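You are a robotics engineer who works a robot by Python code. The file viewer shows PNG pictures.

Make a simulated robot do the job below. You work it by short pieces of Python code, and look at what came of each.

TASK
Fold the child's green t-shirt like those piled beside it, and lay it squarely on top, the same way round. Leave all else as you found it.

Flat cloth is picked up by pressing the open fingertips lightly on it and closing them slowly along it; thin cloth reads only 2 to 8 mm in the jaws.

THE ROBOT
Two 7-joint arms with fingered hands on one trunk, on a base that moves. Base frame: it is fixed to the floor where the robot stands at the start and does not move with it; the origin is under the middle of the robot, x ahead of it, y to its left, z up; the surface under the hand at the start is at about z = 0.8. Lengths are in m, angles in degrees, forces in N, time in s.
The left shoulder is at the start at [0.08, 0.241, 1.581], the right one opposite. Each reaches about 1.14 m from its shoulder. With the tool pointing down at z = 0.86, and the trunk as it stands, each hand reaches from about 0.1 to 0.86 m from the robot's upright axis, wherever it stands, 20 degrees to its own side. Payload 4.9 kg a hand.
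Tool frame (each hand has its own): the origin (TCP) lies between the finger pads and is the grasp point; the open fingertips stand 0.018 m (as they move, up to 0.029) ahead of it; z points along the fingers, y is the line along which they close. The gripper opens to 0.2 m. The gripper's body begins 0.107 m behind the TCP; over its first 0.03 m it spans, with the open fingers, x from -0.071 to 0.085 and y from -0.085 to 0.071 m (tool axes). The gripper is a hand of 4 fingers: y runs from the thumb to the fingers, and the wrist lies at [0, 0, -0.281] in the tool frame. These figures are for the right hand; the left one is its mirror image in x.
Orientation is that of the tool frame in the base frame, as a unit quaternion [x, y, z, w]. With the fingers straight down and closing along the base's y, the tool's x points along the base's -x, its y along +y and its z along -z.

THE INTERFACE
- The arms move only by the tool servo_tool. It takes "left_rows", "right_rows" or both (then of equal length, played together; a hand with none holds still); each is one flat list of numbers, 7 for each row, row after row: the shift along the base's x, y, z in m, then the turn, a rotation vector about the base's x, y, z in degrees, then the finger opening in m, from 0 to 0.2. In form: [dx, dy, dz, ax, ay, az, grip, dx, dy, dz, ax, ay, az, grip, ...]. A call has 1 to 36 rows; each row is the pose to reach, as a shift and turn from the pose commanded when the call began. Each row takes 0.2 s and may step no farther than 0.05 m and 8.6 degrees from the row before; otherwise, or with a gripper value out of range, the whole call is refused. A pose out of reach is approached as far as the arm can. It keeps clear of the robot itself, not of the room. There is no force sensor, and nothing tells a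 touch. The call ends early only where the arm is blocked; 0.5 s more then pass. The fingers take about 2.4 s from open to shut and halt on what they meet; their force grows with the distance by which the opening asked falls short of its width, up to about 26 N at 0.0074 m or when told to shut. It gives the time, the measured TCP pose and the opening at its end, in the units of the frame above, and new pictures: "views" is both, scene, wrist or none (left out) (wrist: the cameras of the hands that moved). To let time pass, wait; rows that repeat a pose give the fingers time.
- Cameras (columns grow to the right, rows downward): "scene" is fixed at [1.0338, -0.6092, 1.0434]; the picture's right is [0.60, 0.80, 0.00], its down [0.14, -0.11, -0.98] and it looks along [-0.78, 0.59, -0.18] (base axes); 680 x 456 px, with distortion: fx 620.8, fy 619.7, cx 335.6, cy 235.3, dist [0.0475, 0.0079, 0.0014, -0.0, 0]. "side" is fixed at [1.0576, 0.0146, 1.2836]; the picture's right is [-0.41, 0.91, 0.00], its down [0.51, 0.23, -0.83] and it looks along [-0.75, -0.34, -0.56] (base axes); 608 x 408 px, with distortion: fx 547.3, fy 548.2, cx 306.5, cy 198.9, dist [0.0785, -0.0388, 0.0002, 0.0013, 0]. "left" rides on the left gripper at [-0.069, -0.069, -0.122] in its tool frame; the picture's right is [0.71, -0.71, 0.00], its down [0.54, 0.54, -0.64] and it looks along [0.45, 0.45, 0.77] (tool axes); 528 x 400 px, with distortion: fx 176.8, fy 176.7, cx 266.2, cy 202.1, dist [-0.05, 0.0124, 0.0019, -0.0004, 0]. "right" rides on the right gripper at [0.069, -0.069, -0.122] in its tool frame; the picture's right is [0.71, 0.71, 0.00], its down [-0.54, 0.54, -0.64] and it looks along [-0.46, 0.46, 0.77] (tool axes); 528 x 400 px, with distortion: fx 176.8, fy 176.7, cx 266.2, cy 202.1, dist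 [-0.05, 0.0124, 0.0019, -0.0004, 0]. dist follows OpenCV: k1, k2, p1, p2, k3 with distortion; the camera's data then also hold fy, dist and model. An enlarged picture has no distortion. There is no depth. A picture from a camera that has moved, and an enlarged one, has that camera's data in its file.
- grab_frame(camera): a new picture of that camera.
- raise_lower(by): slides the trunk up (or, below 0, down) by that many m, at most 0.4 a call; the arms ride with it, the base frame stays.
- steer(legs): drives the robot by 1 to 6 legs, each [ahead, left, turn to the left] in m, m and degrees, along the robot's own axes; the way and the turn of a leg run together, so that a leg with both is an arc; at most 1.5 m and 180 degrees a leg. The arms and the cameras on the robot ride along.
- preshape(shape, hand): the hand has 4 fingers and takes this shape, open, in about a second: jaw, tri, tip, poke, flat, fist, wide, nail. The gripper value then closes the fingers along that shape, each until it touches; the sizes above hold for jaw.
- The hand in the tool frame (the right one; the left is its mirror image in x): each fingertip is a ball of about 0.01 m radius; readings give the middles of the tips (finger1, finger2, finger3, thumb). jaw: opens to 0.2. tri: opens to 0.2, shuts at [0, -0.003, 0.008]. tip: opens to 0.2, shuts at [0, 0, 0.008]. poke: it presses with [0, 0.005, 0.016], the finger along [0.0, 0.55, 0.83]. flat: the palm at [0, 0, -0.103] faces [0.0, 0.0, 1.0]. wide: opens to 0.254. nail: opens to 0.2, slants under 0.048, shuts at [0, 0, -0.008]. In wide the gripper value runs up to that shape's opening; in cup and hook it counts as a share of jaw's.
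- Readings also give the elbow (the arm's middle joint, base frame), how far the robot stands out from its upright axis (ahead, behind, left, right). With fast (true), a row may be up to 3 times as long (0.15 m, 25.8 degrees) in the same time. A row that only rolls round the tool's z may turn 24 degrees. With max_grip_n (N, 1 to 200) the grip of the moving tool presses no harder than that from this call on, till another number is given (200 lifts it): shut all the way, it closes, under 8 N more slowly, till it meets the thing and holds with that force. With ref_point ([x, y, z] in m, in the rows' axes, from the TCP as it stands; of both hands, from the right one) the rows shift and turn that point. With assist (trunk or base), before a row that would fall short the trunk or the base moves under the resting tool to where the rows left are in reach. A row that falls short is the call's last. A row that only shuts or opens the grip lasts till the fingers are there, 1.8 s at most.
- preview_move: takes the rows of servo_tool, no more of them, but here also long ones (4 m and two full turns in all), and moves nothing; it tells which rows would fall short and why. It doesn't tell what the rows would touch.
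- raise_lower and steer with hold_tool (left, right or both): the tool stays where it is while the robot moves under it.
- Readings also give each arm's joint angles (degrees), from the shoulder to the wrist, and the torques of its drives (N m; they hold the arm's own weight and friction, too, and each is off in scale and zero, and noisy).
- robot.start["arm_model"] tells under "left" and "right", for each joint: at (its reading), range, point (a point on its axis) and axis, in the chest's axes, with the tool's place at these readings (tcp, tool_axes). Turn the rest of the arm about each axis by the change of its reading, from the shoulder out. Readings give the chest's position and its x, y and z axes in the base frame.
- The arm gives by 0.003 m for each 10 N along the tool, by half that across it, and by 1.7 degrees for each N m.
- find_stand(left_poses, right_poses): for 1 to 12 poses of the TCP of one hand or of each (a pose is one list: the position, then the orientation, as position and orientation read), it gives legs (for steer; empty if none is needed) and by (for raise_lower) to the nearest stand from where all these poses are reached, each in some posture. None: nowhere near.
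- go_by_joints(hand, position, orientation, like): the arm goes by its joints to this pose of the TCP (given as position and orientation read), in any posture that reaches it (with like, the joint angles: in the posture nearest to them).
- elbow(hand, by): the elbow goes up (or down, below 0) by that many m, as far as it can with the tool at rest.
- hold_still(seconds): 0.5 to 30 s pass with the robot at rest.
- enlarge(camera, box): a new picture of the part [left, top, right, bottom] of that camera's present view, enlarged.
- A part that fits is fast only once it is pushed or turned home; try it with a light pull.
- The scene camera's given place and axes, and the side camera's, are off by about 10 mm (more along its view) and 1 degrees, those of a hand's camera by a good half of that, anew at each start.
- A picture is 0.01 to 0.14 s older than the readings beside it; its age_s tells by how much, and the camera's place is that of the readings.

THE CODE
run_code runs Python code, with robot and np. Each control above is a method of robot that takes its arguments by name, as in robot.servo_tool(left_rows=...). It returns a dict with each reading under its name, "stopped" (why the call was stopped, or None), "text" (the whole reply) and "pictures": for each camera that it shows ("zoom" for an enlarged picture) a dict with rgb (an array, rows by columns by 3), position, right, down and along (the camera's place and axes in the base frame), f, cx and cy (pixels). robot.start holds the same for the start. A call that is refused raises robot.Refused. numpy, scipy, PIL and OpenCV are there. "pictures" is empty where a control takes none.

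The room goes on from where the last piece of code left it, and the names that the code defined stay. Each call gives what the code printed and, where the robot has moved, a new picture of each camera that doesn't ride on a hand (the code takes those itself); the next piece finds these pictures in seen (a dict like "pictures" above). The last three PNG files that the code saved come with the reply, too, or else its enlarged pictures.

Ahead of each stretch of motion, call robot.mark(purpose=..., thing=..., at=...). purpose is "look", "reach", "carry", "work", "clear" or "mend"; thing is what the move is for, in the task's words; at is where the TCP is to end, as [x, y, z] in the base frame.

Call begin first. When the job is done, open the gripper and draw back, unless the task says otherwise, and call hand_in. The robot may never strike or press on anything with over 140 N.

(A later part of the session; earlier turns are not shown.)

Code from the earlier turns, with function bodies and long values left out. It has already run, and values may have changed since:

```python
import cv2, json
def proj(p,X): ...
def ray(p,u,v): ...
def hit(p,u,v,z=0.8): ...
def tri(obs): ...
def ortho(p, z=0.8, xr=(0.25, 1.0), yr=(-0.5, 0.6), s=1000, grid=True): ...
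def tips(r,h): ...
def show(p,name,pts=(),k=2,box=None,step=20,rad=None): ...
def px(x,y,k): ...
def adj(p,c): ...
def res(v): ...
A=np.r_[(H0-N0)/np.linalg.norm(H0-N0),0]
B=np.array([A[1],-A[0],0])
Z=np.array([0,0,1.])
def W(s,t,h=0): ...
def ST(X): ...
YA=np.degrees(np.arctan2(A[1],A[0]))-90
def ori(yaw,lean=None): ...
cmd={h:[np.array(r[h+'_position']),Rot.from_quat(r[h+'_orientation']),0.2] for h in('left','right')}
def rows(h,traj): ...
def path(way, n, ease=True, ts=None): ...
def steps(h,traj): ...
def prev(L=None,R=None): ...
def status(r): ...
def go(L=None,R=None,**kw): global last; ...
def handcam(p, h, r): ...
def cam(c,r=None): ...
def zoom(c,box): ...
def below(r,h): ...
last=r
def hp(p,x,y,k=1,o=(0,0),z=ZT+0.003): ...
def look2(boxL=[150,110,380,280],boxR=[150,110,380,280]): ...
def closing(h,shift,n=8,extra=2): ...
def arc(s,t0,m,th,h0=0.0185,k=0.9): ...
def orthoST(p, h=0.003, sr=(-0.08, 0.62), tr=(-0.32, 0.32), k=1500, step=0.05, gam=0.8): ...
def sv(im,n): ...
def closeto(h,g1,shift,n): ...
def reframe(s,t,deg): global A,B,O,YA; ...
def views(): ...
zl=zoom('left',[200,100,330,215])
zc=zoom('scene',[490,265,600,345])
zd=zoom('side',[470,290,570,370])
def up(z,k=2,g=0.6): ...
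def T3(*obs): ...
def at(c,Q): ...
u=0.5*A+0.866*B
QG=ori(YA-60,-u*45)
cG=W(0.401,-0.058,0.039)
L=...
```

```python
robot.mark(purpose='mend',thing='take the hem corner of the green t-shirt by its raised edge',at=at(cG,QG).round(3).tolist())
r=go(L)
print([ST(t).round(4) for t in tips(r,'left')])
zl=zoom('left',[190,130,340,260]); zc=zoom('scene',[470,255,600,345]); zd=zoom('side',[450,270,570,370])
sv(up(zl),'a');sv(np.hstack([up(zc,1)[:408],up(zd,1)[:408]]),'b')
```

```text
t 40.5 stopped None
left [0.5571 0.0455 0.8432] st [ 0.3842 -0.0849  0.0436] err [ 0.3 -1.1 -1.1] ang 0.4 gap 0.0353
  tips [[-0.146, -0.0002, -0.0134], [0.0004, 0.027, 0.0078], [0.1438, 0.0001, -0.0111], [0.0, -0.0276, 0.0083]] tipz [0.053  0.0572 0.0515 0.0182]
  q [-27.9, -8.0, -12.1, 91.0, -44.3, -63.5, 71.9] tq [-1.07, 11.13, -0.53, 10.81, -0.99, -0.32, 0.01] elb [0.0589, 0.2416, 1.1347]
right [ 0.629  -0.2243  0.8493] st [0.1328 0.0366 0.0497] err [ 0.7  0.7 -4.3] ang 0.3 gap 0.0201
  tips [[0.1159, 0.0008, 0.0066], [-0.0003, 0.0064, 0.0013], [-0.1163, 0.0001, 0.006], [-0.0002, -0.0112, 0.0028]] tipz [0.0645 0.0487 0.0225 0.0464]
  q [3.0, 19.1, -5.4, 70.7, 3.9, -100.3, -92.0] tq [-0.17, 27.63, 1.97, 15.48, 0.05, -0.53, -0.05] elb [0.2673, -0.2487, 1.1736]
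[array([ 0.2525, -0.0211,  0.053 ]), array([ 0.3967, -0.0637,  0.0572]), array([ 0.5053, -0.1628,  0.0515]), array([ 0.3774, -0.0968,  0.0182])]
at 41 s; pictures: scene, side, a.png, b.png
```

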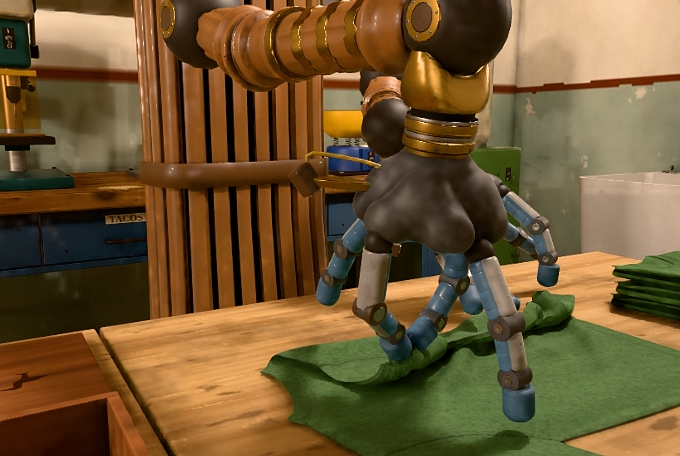

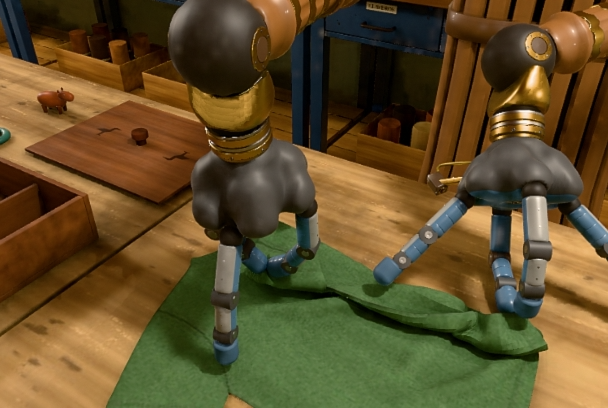

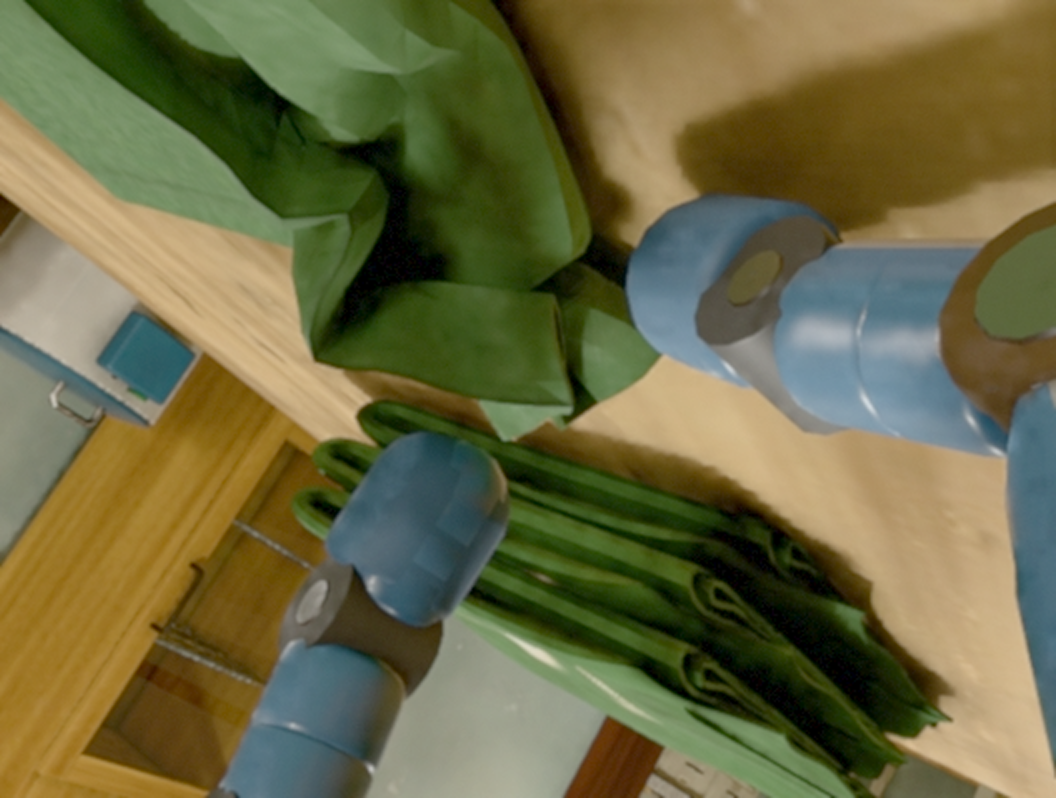

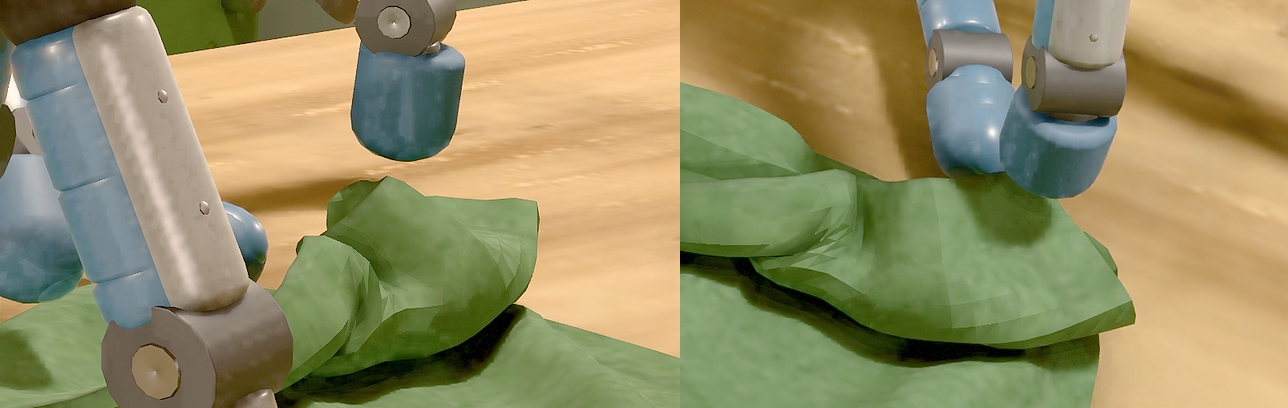

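```python
cG=W(0.402,-0.059,0.038)
L=path([tuple(cmd['left']),(at(cG,QG),QG,0.036)],4)
r=go(L)
zl=zoom('left',[190,130,340,260]); zc=zoom('scene',[470,255,600,345]); zd=zoom('side',[450,270,570,370])
sv(up(zl),'a');sv(np.hstack([up(zc,1)[:408],up(zd,1)[:408]]),'b')
```

```text
t 41.7 stopped None
left [0.5799 0.0562 0.8423] st [ 0.399  -0.0645  0.0427] err [-0.7 -0.1 -1. ] ang 0.3 gap 0.0353
  tips [[-0.146, -0.0002, -0.0134], [0.0004, 0.027, 0.0078], [0.1438, 0.0001, -0.0111], [0.0, -0.0276, 0.0083]] tipz [0.052  0.0562 0.0507 0.0174]
  q [-26.6, -6.5, -10.6, 89.7, -43.0, -61.7, 69.5] tq [-1.29, 11.27, -0.66, 10.98, -0.97, -0.23, 0.06] elb [0.0659, 0.2404, 1.1321]
right [ 0.6291 -0.2244  0.8493] st [0.1327 0.0367 0.0497] err [ 0.8  0.6 -4.3] ang 0.3 gap 0.0201
  tips [[0.1159, 0.0008, 0.0066], [-0.0003, 0.0064, 0.0013], [-0.1163, 0.0001, 0.006], [-0.0002, -0.0112, 0.0028]] tipz [0.0645 0.0487 0.0225 0.0464]
  q [3.0, 19.1, -5.4, 70.7, 3.9, -100.3, -92.0] tq [0.01, 26.85, 2.23, 16.21, -0.03, -0.51, -0.06] elb [0.2673, -0.2487, 1.1736]
at 42 s; pictures: scene, side, a.png, b.png
```

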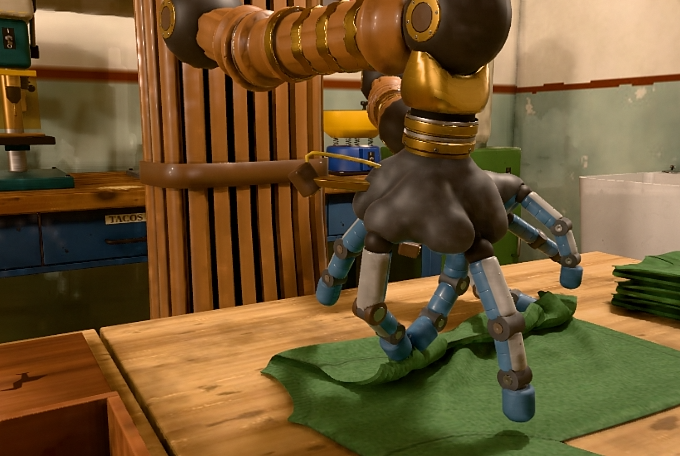

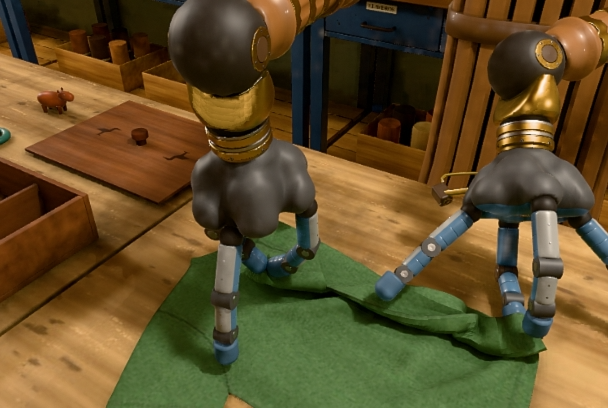

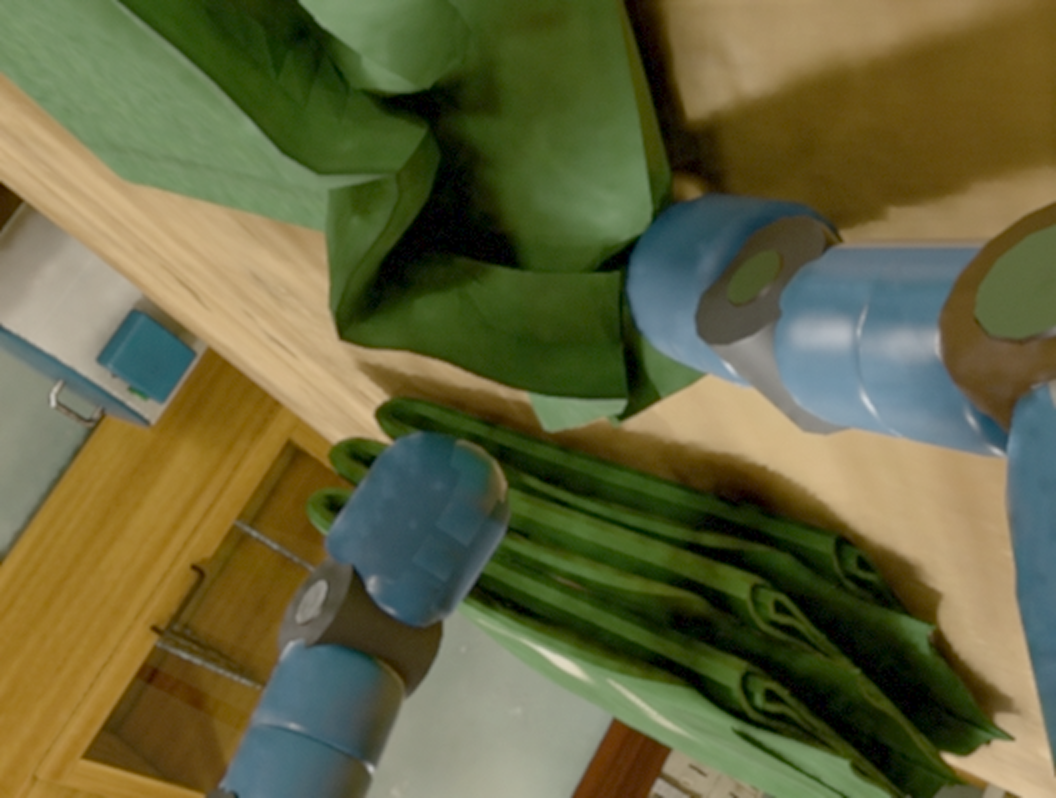

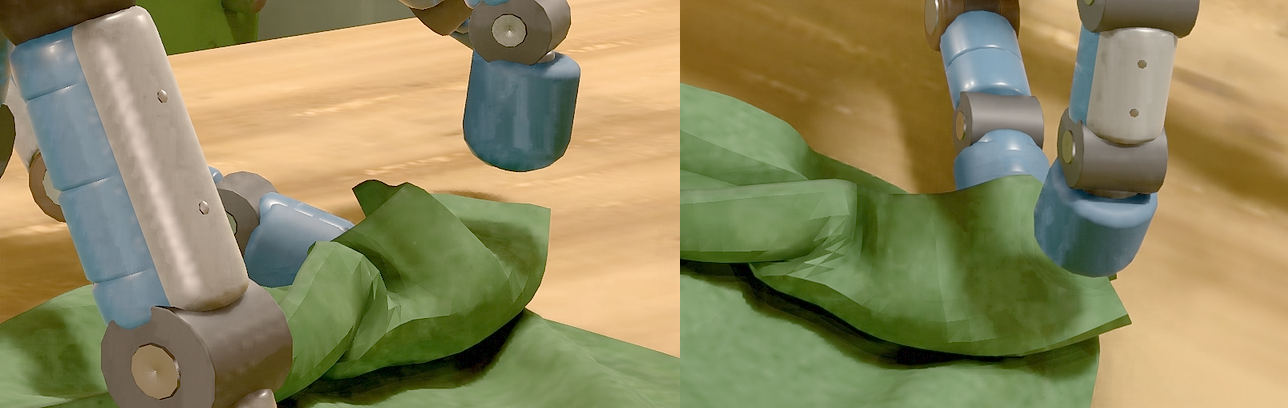

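```python
def T3k(*obs):
    X,e=tri([(p,*px(x,y,k)) for p,x,y,k in obs]); return ST(X).round(4),e
for l in [(625,398),(620,272),(340,338),(548,430),(532,394),(330,190)]:
    for c in [(355,185),(385,180),(408,183),(550,208),(318,241),(470,196)]:
        X,e=T3k((zl,*l,2),(zc,*c,1))
        if e[0]<0.002: print(l,c,X,e)
T=tips(last,'left'); line=[T[1]+(T[3]-T[1])*f for f in np.linspace(0,1,5)]
show(zl,'a.png',line,k=2); show(zc,'b.png',line,k=1); show(zd,'c.png',line,k=1)
```

```text
(625, 398) (355, 185) [ 0.3936 -0.0722  0.0373] [0.0002, 0.0002]
(625, 398) (385, 180) [ 0.3999 -0.069   0.0369] [0.0015, 0.0015]
(620, 272) (318, 241) [ 0.3801 -0.0696  0.0254] [0.0005, 0.0005]
(340, 338) (385, 180) [ 0.3722 -0.041   0.0499] [0.001, 0.001]
(340, 338) (408, 183) [ 0.3759 -0.0375  0.0491] [0.0006, 0.0006]
(340, 338) (550, 208) [ 0.3988 -0.0157  0.0441] [0.0011, 0.0011]
(340, 338) (470, 196) [ 0.386  -0.0278  0.0467] [0.0001, 0.0001]
(548, 430) (550, 208) [ 0.4286 -0.0419  0.0352] [0.0007, 0.0007]
(548, 430) (470, 196) [ 0.4121 -0.0519  0.0388] [0.0018, 0.0018]
(532, 394) (385, 180) [ 0.3913 -0.0599  0.0421] [0.0004, 0.0004]
(532, 394) (408, 183) [ 0.3958 -0.057   0.0411] [0.0, 0.0]
(532, 394) (550, 208) [ 0.4241 -0.0386  0.0341] [0.0019, 0.0019]
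(532, 394) (470, 196) [ 0.4082 -0.0488  0.0378] [0.0006, 0.0006]
(330, 190) (318, 241) [ 0.3545 -0.0429  0.0372] [0.0017, 0.0017]
at 42 s; pictures: a.png, b.png, c.png
```

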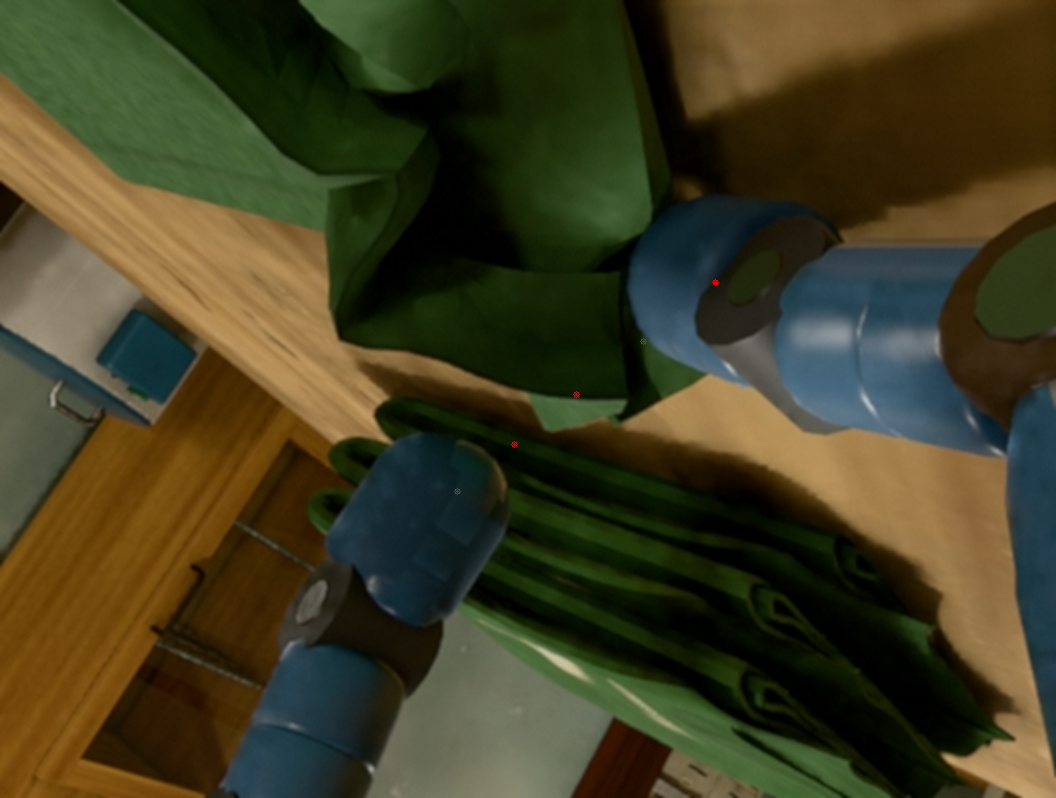

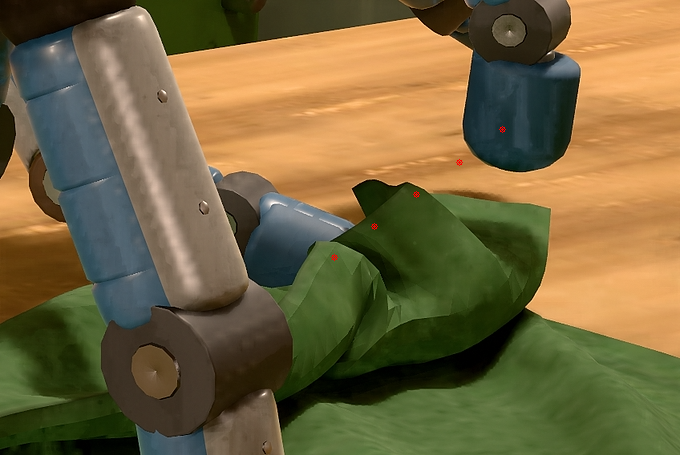

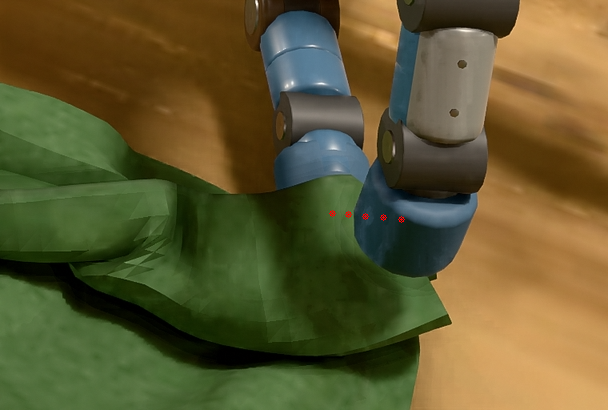

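```python
cG=W(0.394,-0.054,0.039); p1=at(cG,QG); p0=cmd['left'][0]
L=[(p0+(p1-p0)*f,QG,g) for f,g in [(0.5,0.036),(1,0.030),(1,0.022),(1,0.014),(1,0.007),(1,0),(1,0),(1,0)]]
r=go(L)
zl=zoom('left',[190,130,340,260]); zc=zoom('scene',[470,255,600,345]); zd=zoom('side',[450,270,570,370])
sv(up(zl),'a');sv(np.hstack([up(zc,1)[:408],up(zd,1)[:408]]),'b')
```

```text
t 45.7 stopped None
left [0.5841 0.0489 0.8437] st [ 0.3926 -0.059   0.0441] err [ 0.1  1.4 -0.6] ang 0.2 gap 0.0114
  tips [[-0.1188, -0.0008, 0.0038], [0.0001, 0.0054, 0.0019], [0.1181, -0.0005, 0.0048], [0.0007, -0.0081, 0.0043]] tipz [0.0408 0.0466 0.0404 0.0353]
  q [-26.9, -5.5, -11.1, 88.9, -43.0, -62.3, 70.1] tq [-1.39, 12.68, -0.43, 11.01, -1.06, -0.18, 0.09] elb [0.0748, 0.2367, 1.1348]
right [ 0.6291 -0.2244  0.8493] st [0.1327 0.0367 0.0497] err [ 0.8  0.6 -4.3] ang 0.3 gap 0.0201
  tips [[0.1159, 0.0008, 0.0066], [-0.0003, 0.0064, 0.0013], [-0.1163, 0.0001, 0.006], [-0.0002, -0.0112, 0.0028]] tipz [0.0645 0.0487 0.0225 0.0464]
  q [3.0, 19.1, -5.4, 70.7, 3.9, -100.3, -92.0] tq [-0.2, 26.94, 2.43, 15.8, 0.06, -0.48, -0.05] elb [0.2673, -0.2487, 1.1736]
at 46 s; pictures: scene, side, a.png, b.png
```

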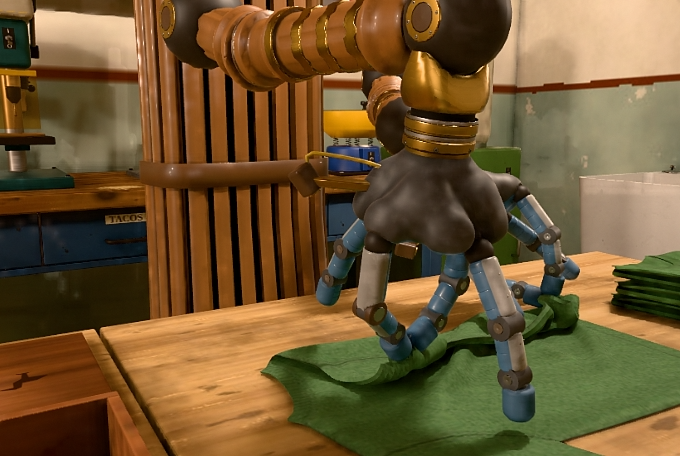

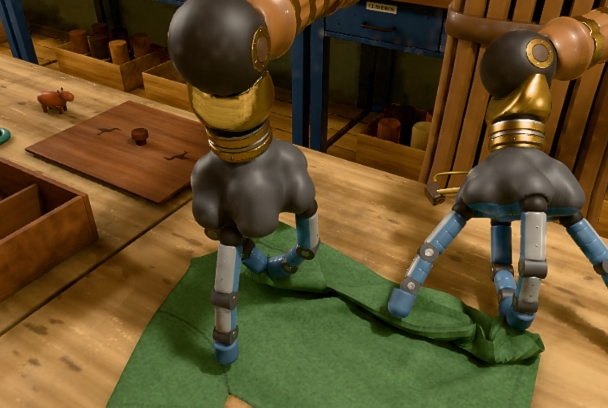

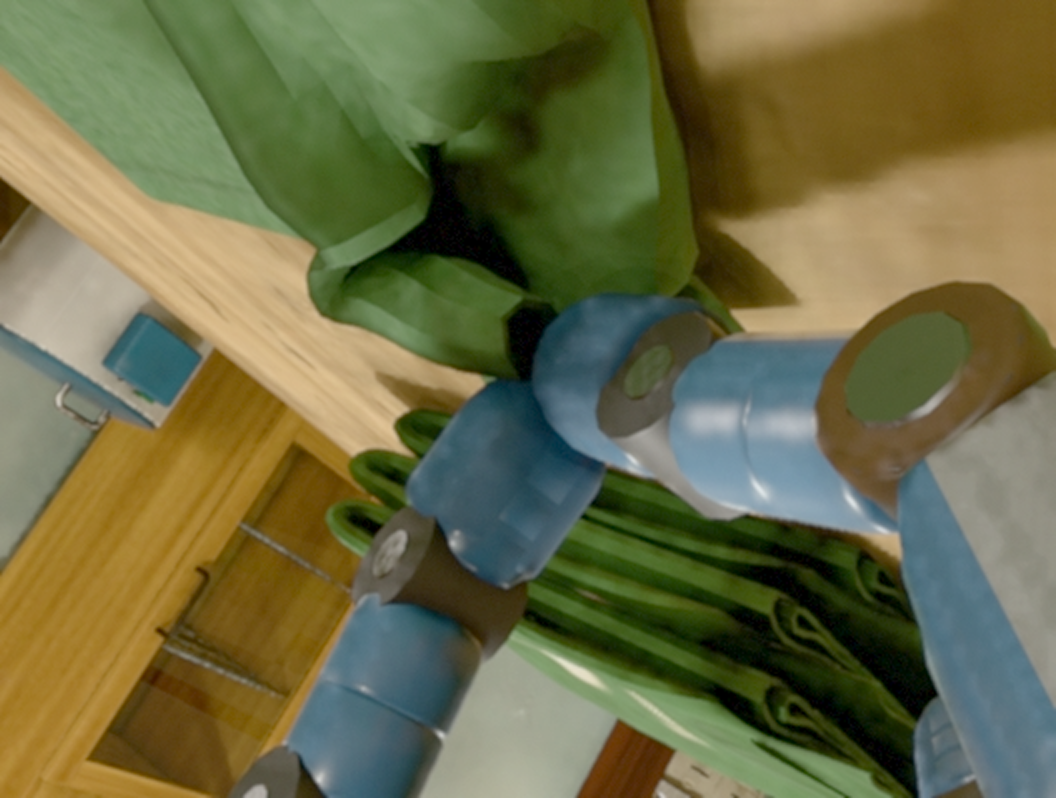

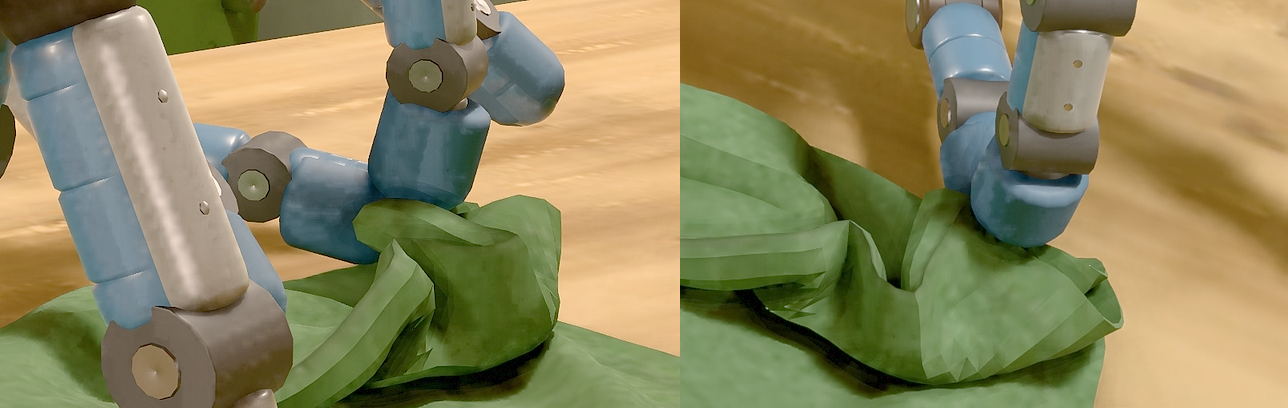

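```python
robot.mark(purpose='mend',thing='draw the near side of the green t-shirt out flat',at=W(0.425,-0.158,0.042).round(3).tolist())
def uu(y): return np.cos(np.radians(y))*A+np.sin(np.radians(y))*B
L=path([tuple(cmd['left']),(W(0.396,-0.075,0.056),ori(YA-60,-uu(60)*42),0),(W(0.406,-0.105,0.062),ori(YA-63,-uu(63)*40),0),(W(0.418,-0.138,0.052),ori(YA-67,-uu(67)*38),0),(W(0.425,-0.158,0.042),ori(YA-70,-uu(70)*38),0)],16,ts=[0,3.5,7,11,14])
R=path([tuple(cmd['right']),(W(0.134,-0.015,0.095),ori(YA+6,B*8),0),(W(0.135,-0.09,0.12),ori(YA-5,B*3),0),(W(0.135,-0.165,0.088),ori(YA-12),0),(W(0.135,-0.200,0.056),ori(YA-15),0)],16,ts=[0,3.5,7,11,14])
print(steps('left',L),steps('right',R))
r=go(L,R)
views()
sv(orthoST(cam('side'),sr=(-0.05,0.55),tr=(-0.28,0.25)),'a');sv(orthoST(cam('scene'),sr=(-0.05,0.55),tr=(-0.28,0.25)),'b')
```

```text
(np.float64(0.0107), np.float64(1.2)) (np.float64(0.0258), np.float64(3.8))
t 49.5 stopped None
left [0.493  0.0997 0.8402] st [ 0.4253 -0.1581  0.0406] err [-0.   0.3 -1.4] ang 0.3 gap 0.0
  tips [[-0.1151, 0.0004, 0.0067], [0.0004, 0.0065, 0.0085], [0.1149, -0.0005, 0.0057], [-0.0001, -0.0066, 0.0066]] tipz [0.0355 0.0379 0.0359 0.0313]
  q [-28.2, -19.9, -4.4, 103.8, -30.5, -57.3, 51.5] tq [-1.18, 5.15, -0.61, 10.76, -0.71, 0.0, 0.12] elb [-0.0219, 0.2914, 1.1458]
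right [ 0.3963 -0.1782  0.8525] st [ 0.1341 -0.2006  0.0529] err [-0.8 -0.7 -3.1] ang 0.4 gap 0.0201
  tips [[0.1159, 0.0008, 0.0066], [-0.0003, 0.0064, 0.0013], [-0.1163, 0.0001, 0.006], [-0.0002, -0.0112, 0.0028]] tipz [0.0461 0.0516 0.0471 0.0502]
  q [-0.8, -17.4, -7.8, 111.8, -2.6, -94.6, -56.3] tq [0.01, 6.33, 1.11, 16.48, -0.04, -0.23, -0.09] elb [-0.0158, -0.2346, 1.1406]
at 50 s; pictures: scene, side, hands.png, a.png, b.png
```

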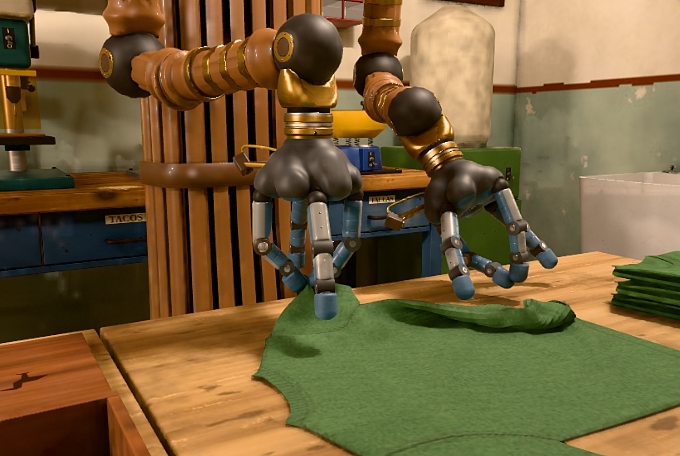

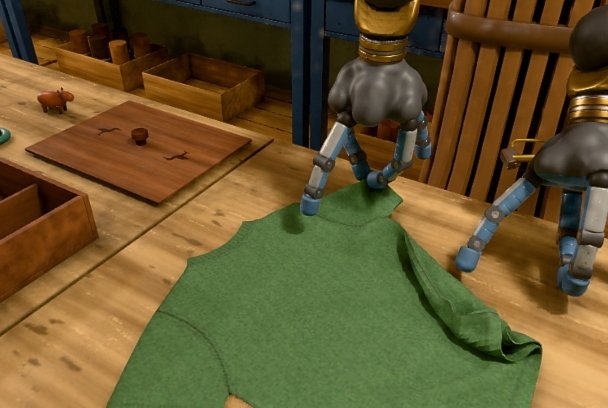

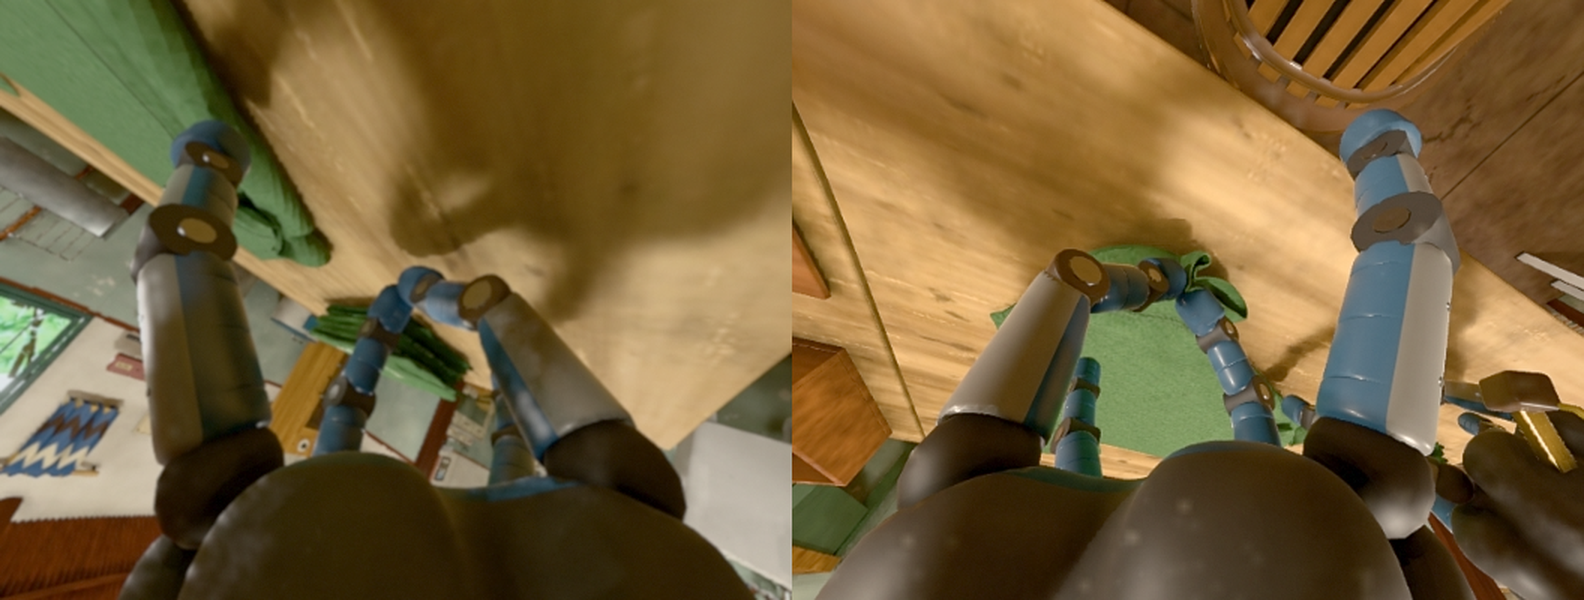

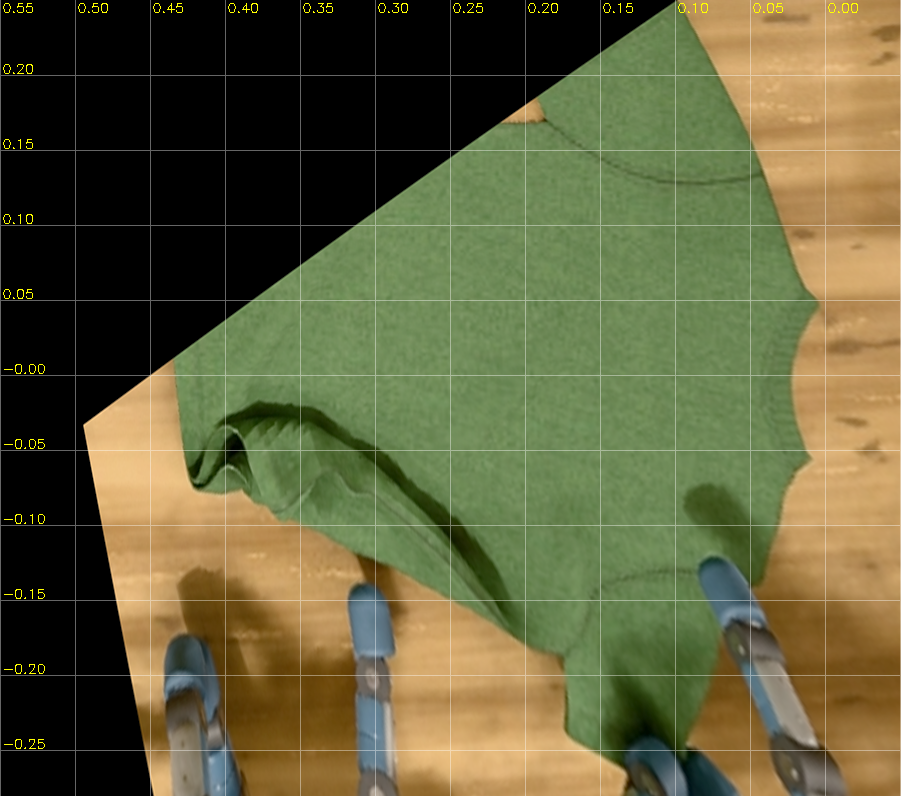

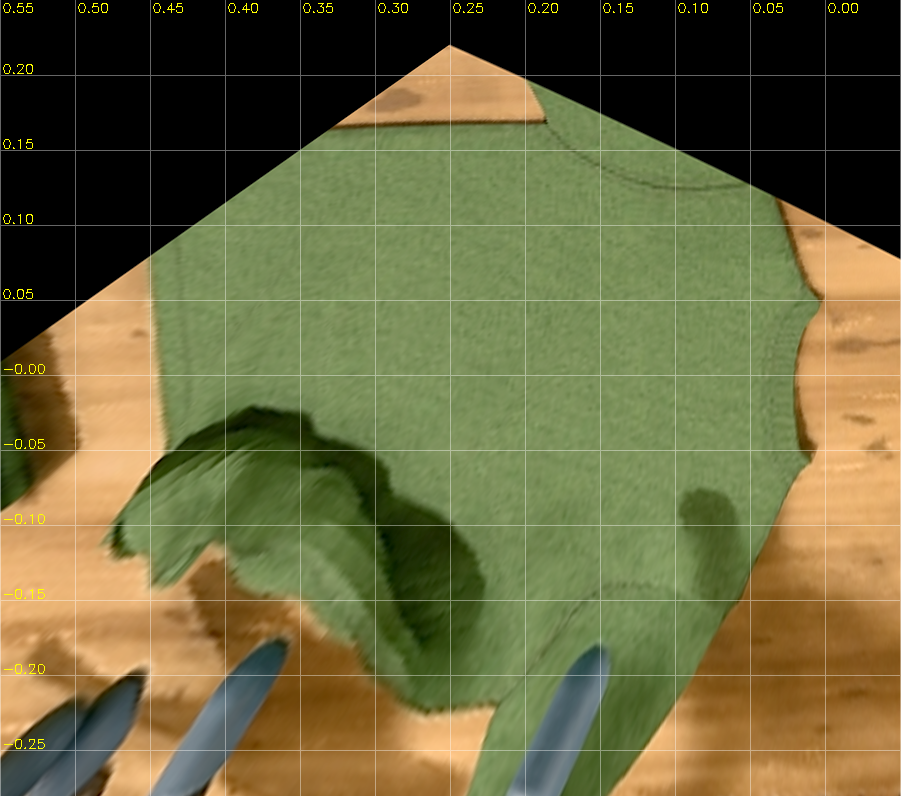

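```python
zc=zoom('scene',[440,270,590,350]); zd=zoom('side',[440,280,560,375]); zl=zoom('left',[130,100,250,200])
sv(up(zc),'a');sv(up(zd),'b');sv(up(zl),'c')
```

```text
at 50 s; pictures: a.png, b.png, c.png
```

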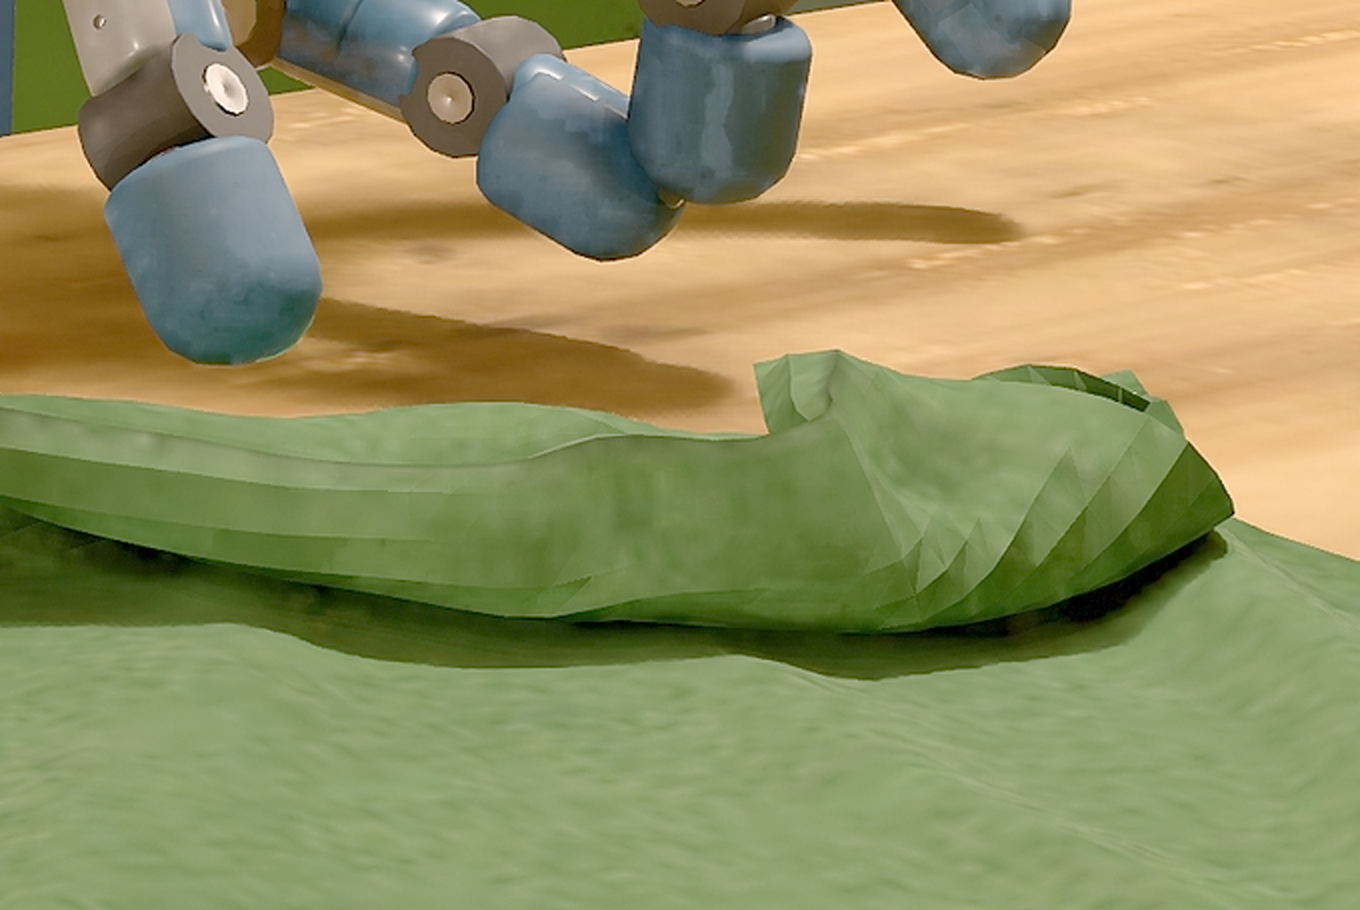

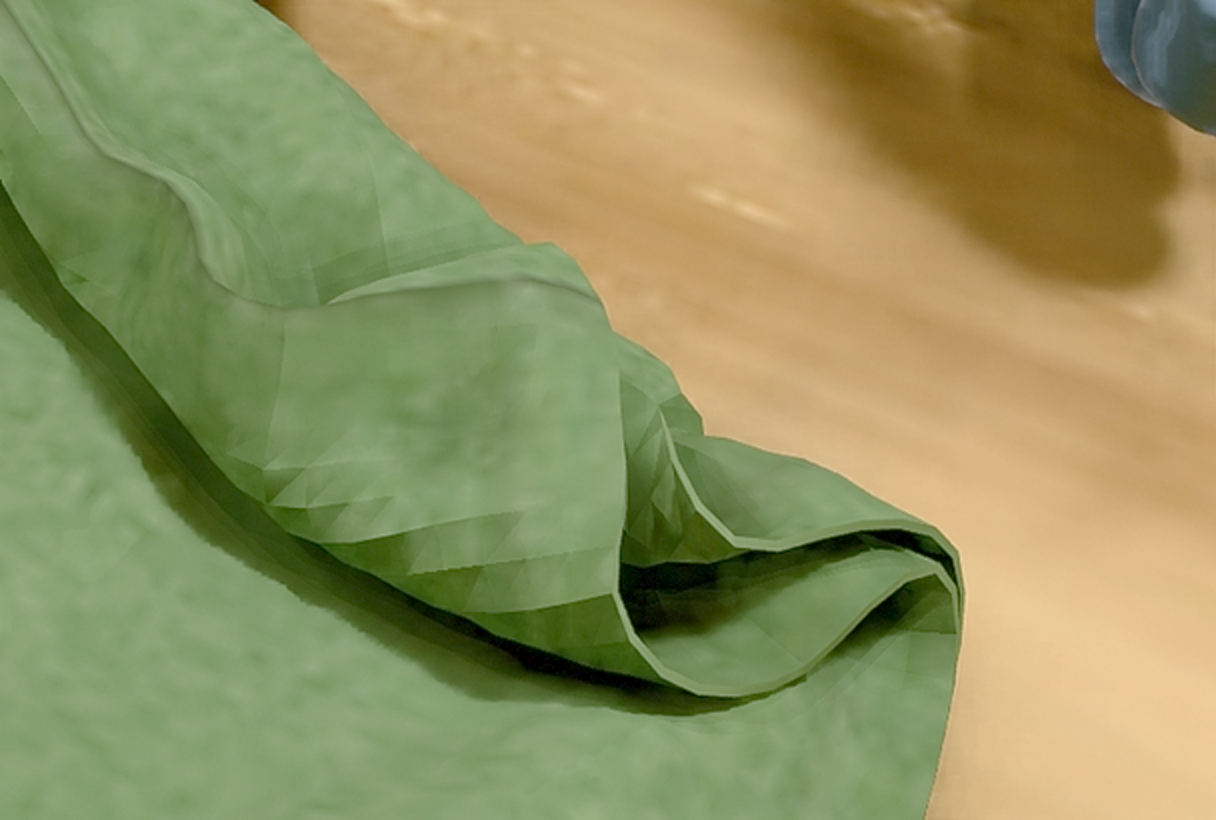

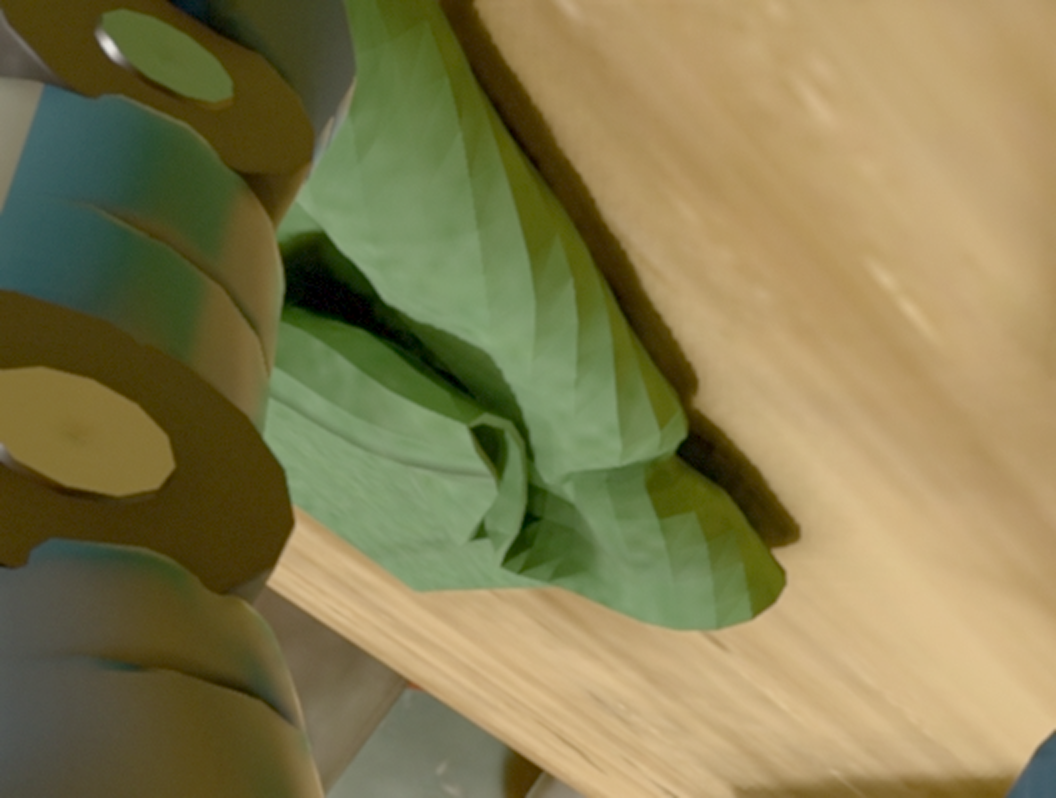

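```python
def best(pa,la,pb,lb,thr=0.0015,k=2):
    for a in la:
        for b in lb:
            X,e=T3k((pa,*a,k),(pb,*b,k))
            if e[0]<thr: print(a,b,X,e[0])
print('scene-side')
best(zc,[(757,365),(835,351),(800,420),(600,435),(520,460),(400,465),(1150,400),(1232,515),(1185,440),(1030,366),(1130,372),(900,630)],zd,[(550,243),(600,300),(610,325),(530,280),(330,303),(240,295),(160,180),(100,145),(615,595),(700,695),(740,545),(665,420),(955,555),(270,500)])
print('left-side')
best(zl,[(478,420),(470,540),(505,565),(785,575),(685,425)],zd,[(550,243),(600,300),(610,325),(530,280),(615,595),(740,545),(665,420),(955,555),(700,425)])
sv(orthoST(zd,h=0.03,sr=(0.25,0.47),tr=(-0.14,0.02),k=4000,step=0.02),'a');sv(orthoST(zc,h=0.03,sr=(0.25,0.47),tr=(-0.14,0.02),k=4000,step=0.02),'b')
```

```text
scene-side
(757, 365) (550, 243) [ 0.3659 -0.0678  0.0307] 0.0
(835, 351) (600, 300) [ 0.3744 -0.0613  0.0324] 0.001
(835, 351) (530, 280) [ 0.367  -0.0546  0.0359] 0.0001
(800, 420) (600, 300) [ 0.3739 -0.0686  0.0227] 0.0013
(800, 420) (610, 325) [ 0.3755 -0.0687  0.0211] 0.0003
(800, 420) (330, 303) [ 0.3471 -0.0395  0.033 ] 0.0003
(800, 420) (240, 295) [ 0.3382 -0.0304  0.0368] 0.0003
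(600, 435) (160, 180) [ 0.3207 -0.0477  0.0325] 0.0001
(520, 460) (100, 145) [ 0.311  -0.0517  0.0295] 0.0002
(1150, 400) (740, 545) [ 0.4019 -0.0327  0.0304] 0.0001
(1150, 400) (955, 555) [ 0.4234 -0.0531  0.0226] 0.0006
(1150, 400) (270, 500) [0.3566 0.0093 0.0477] 0.0004
(1232, 515) (700, 695) [ 0.4041 -0.0195  0.0179] 0.0002
(1185, 440) (615, 595) [ 0.3921 -0.017   0.0303] 0.0005
(1030, 366) (665, 420) [ 0.3888 -0.0418  0.0348] 0.0004
(900, 630) (270, 500) [ 0.3494 -0.0236  0.0104] 0.0012
left-side
(478, 420) (550, 243) [ 0.3668 -0.0708  0.0284] 0.0014
(470, 540) (615, 595) [ 0.3932 -0.0198  0.0273] 0.0014
(470, 540) (665, 420) [ 0.3875 -0.0428  0.034 ] 0.0011
(505, 565) (700, 425) [ 0.3921 -0.0447  0.0341] 0.0002
(785, 575) (955, 555) [ 0.422  -0.0646  0.0117] 0.0007
(685, 425) (700, 425) [ 0.3896 -0.0717  0.0083] 0.0006
at 50 s; pictures: a.png, b.png
```

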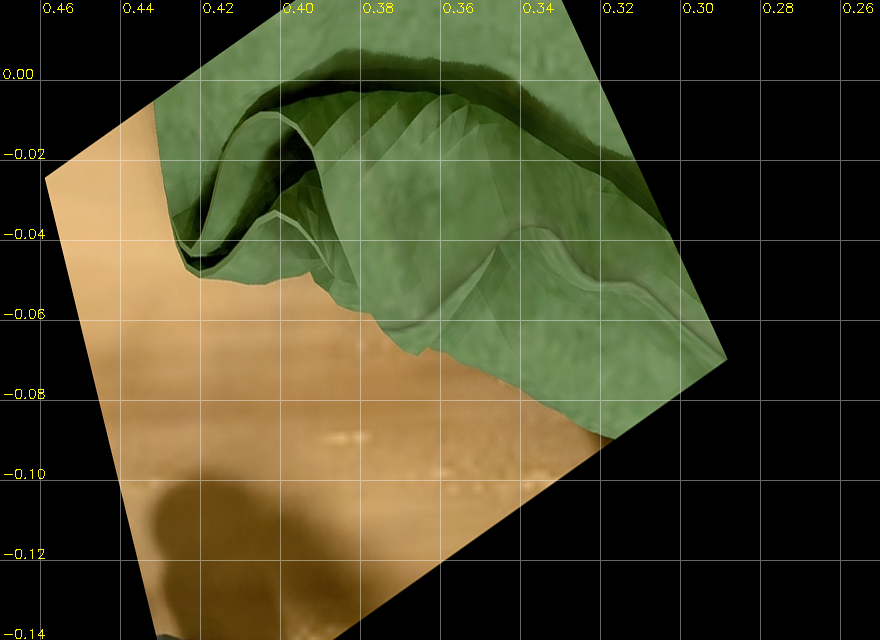

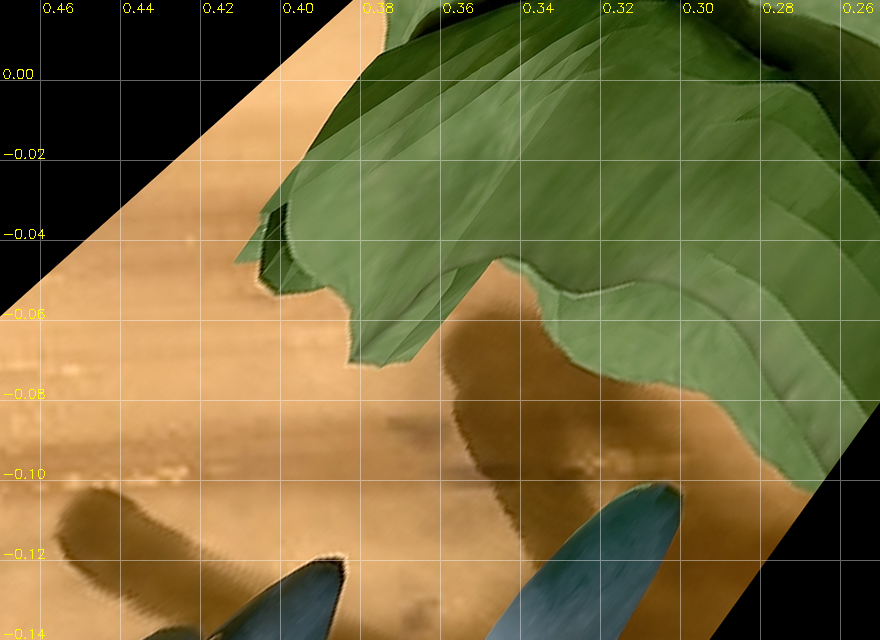

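```python
QG=ori(YA-56); cG=W(0.365,-0.041,0.022)
robot.mark(purpose='mend',thing='take the standing seam at the hem corner of the green t-shirt',at=at(cG,QG).round(3).tolist())
Qm=ori(YA-62,-uu(62)*16)
L=path([tuple(cmd['left']),(W(0.392,-0.095,0.078),Qm,0.055),(at(cG+0.042*Z,QG),QG,0.08),(at(cG,QG),QG,0.08)],14,ts=[0,5,9.5,14])
print(steps('left',L))
r=go(L)
zl=zoom('left',[170,110,360,270]); zc=zoom('scene',[440,260,600,360]); zd=zoom('side',[430,270,570,385])
sv(up(zl),'a');sv(np.hstack([up(zc,1)[:408],up(zd,1)[:408]]),'b')
```

```text
(np.float64(0.022), np.float64(5.4))
t 53.3 stopped None
left [0.5979 0.0175 0.8287] st [ 0.3644 -0.0396  0.0291] err [ 1.3 -0.9 -0.9] ang 0.2 gap 0.0799
  tips [[-0.1439, 0.0, -0.0125], [0.0, 0.05, 0.0079], [0.1453, 0.0007, -0.0134], [0.0, -0.0499, 0.0079]] tipz [0.0415 0.0211 0.0426 0.0213]
  q [-22.7, 14.1, -0.9, 75.1, 0.3, -89.2, 46.5] tq [-1.01, 22.08, -0.11, 10.47, 0.22, -0.73, -0.02] elb [0.2172, 0.1844, 1.1564]
right [ 0.3964 -0.1787  0.8526] st [ 0.1337 -0.2004  0.053 ] err [-0.7 -1.2 -3. ] ang 0.3 gap 0.0201
  tips [[0.1159, 0.0008, 0.0066], [-0.0003, 0.0064, 0.0013], [-0.1163, 0.0001, 0.006], [-0.0002, -0.0112, 0.0028]] tipz [0.0463 0.0517 0.0471 0.0502]
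  q [-0.8, -17.6, -7.8, 112.1, -2.6, -94.6, -56.3] tq [-0.12, 5.9, 1.33, 15.98, 0.01, -0.14, -0.04] elb [-0.0169, -0.2367, 1.1443]
at 53 s; pictures: scene, side, a.png, b.png
```

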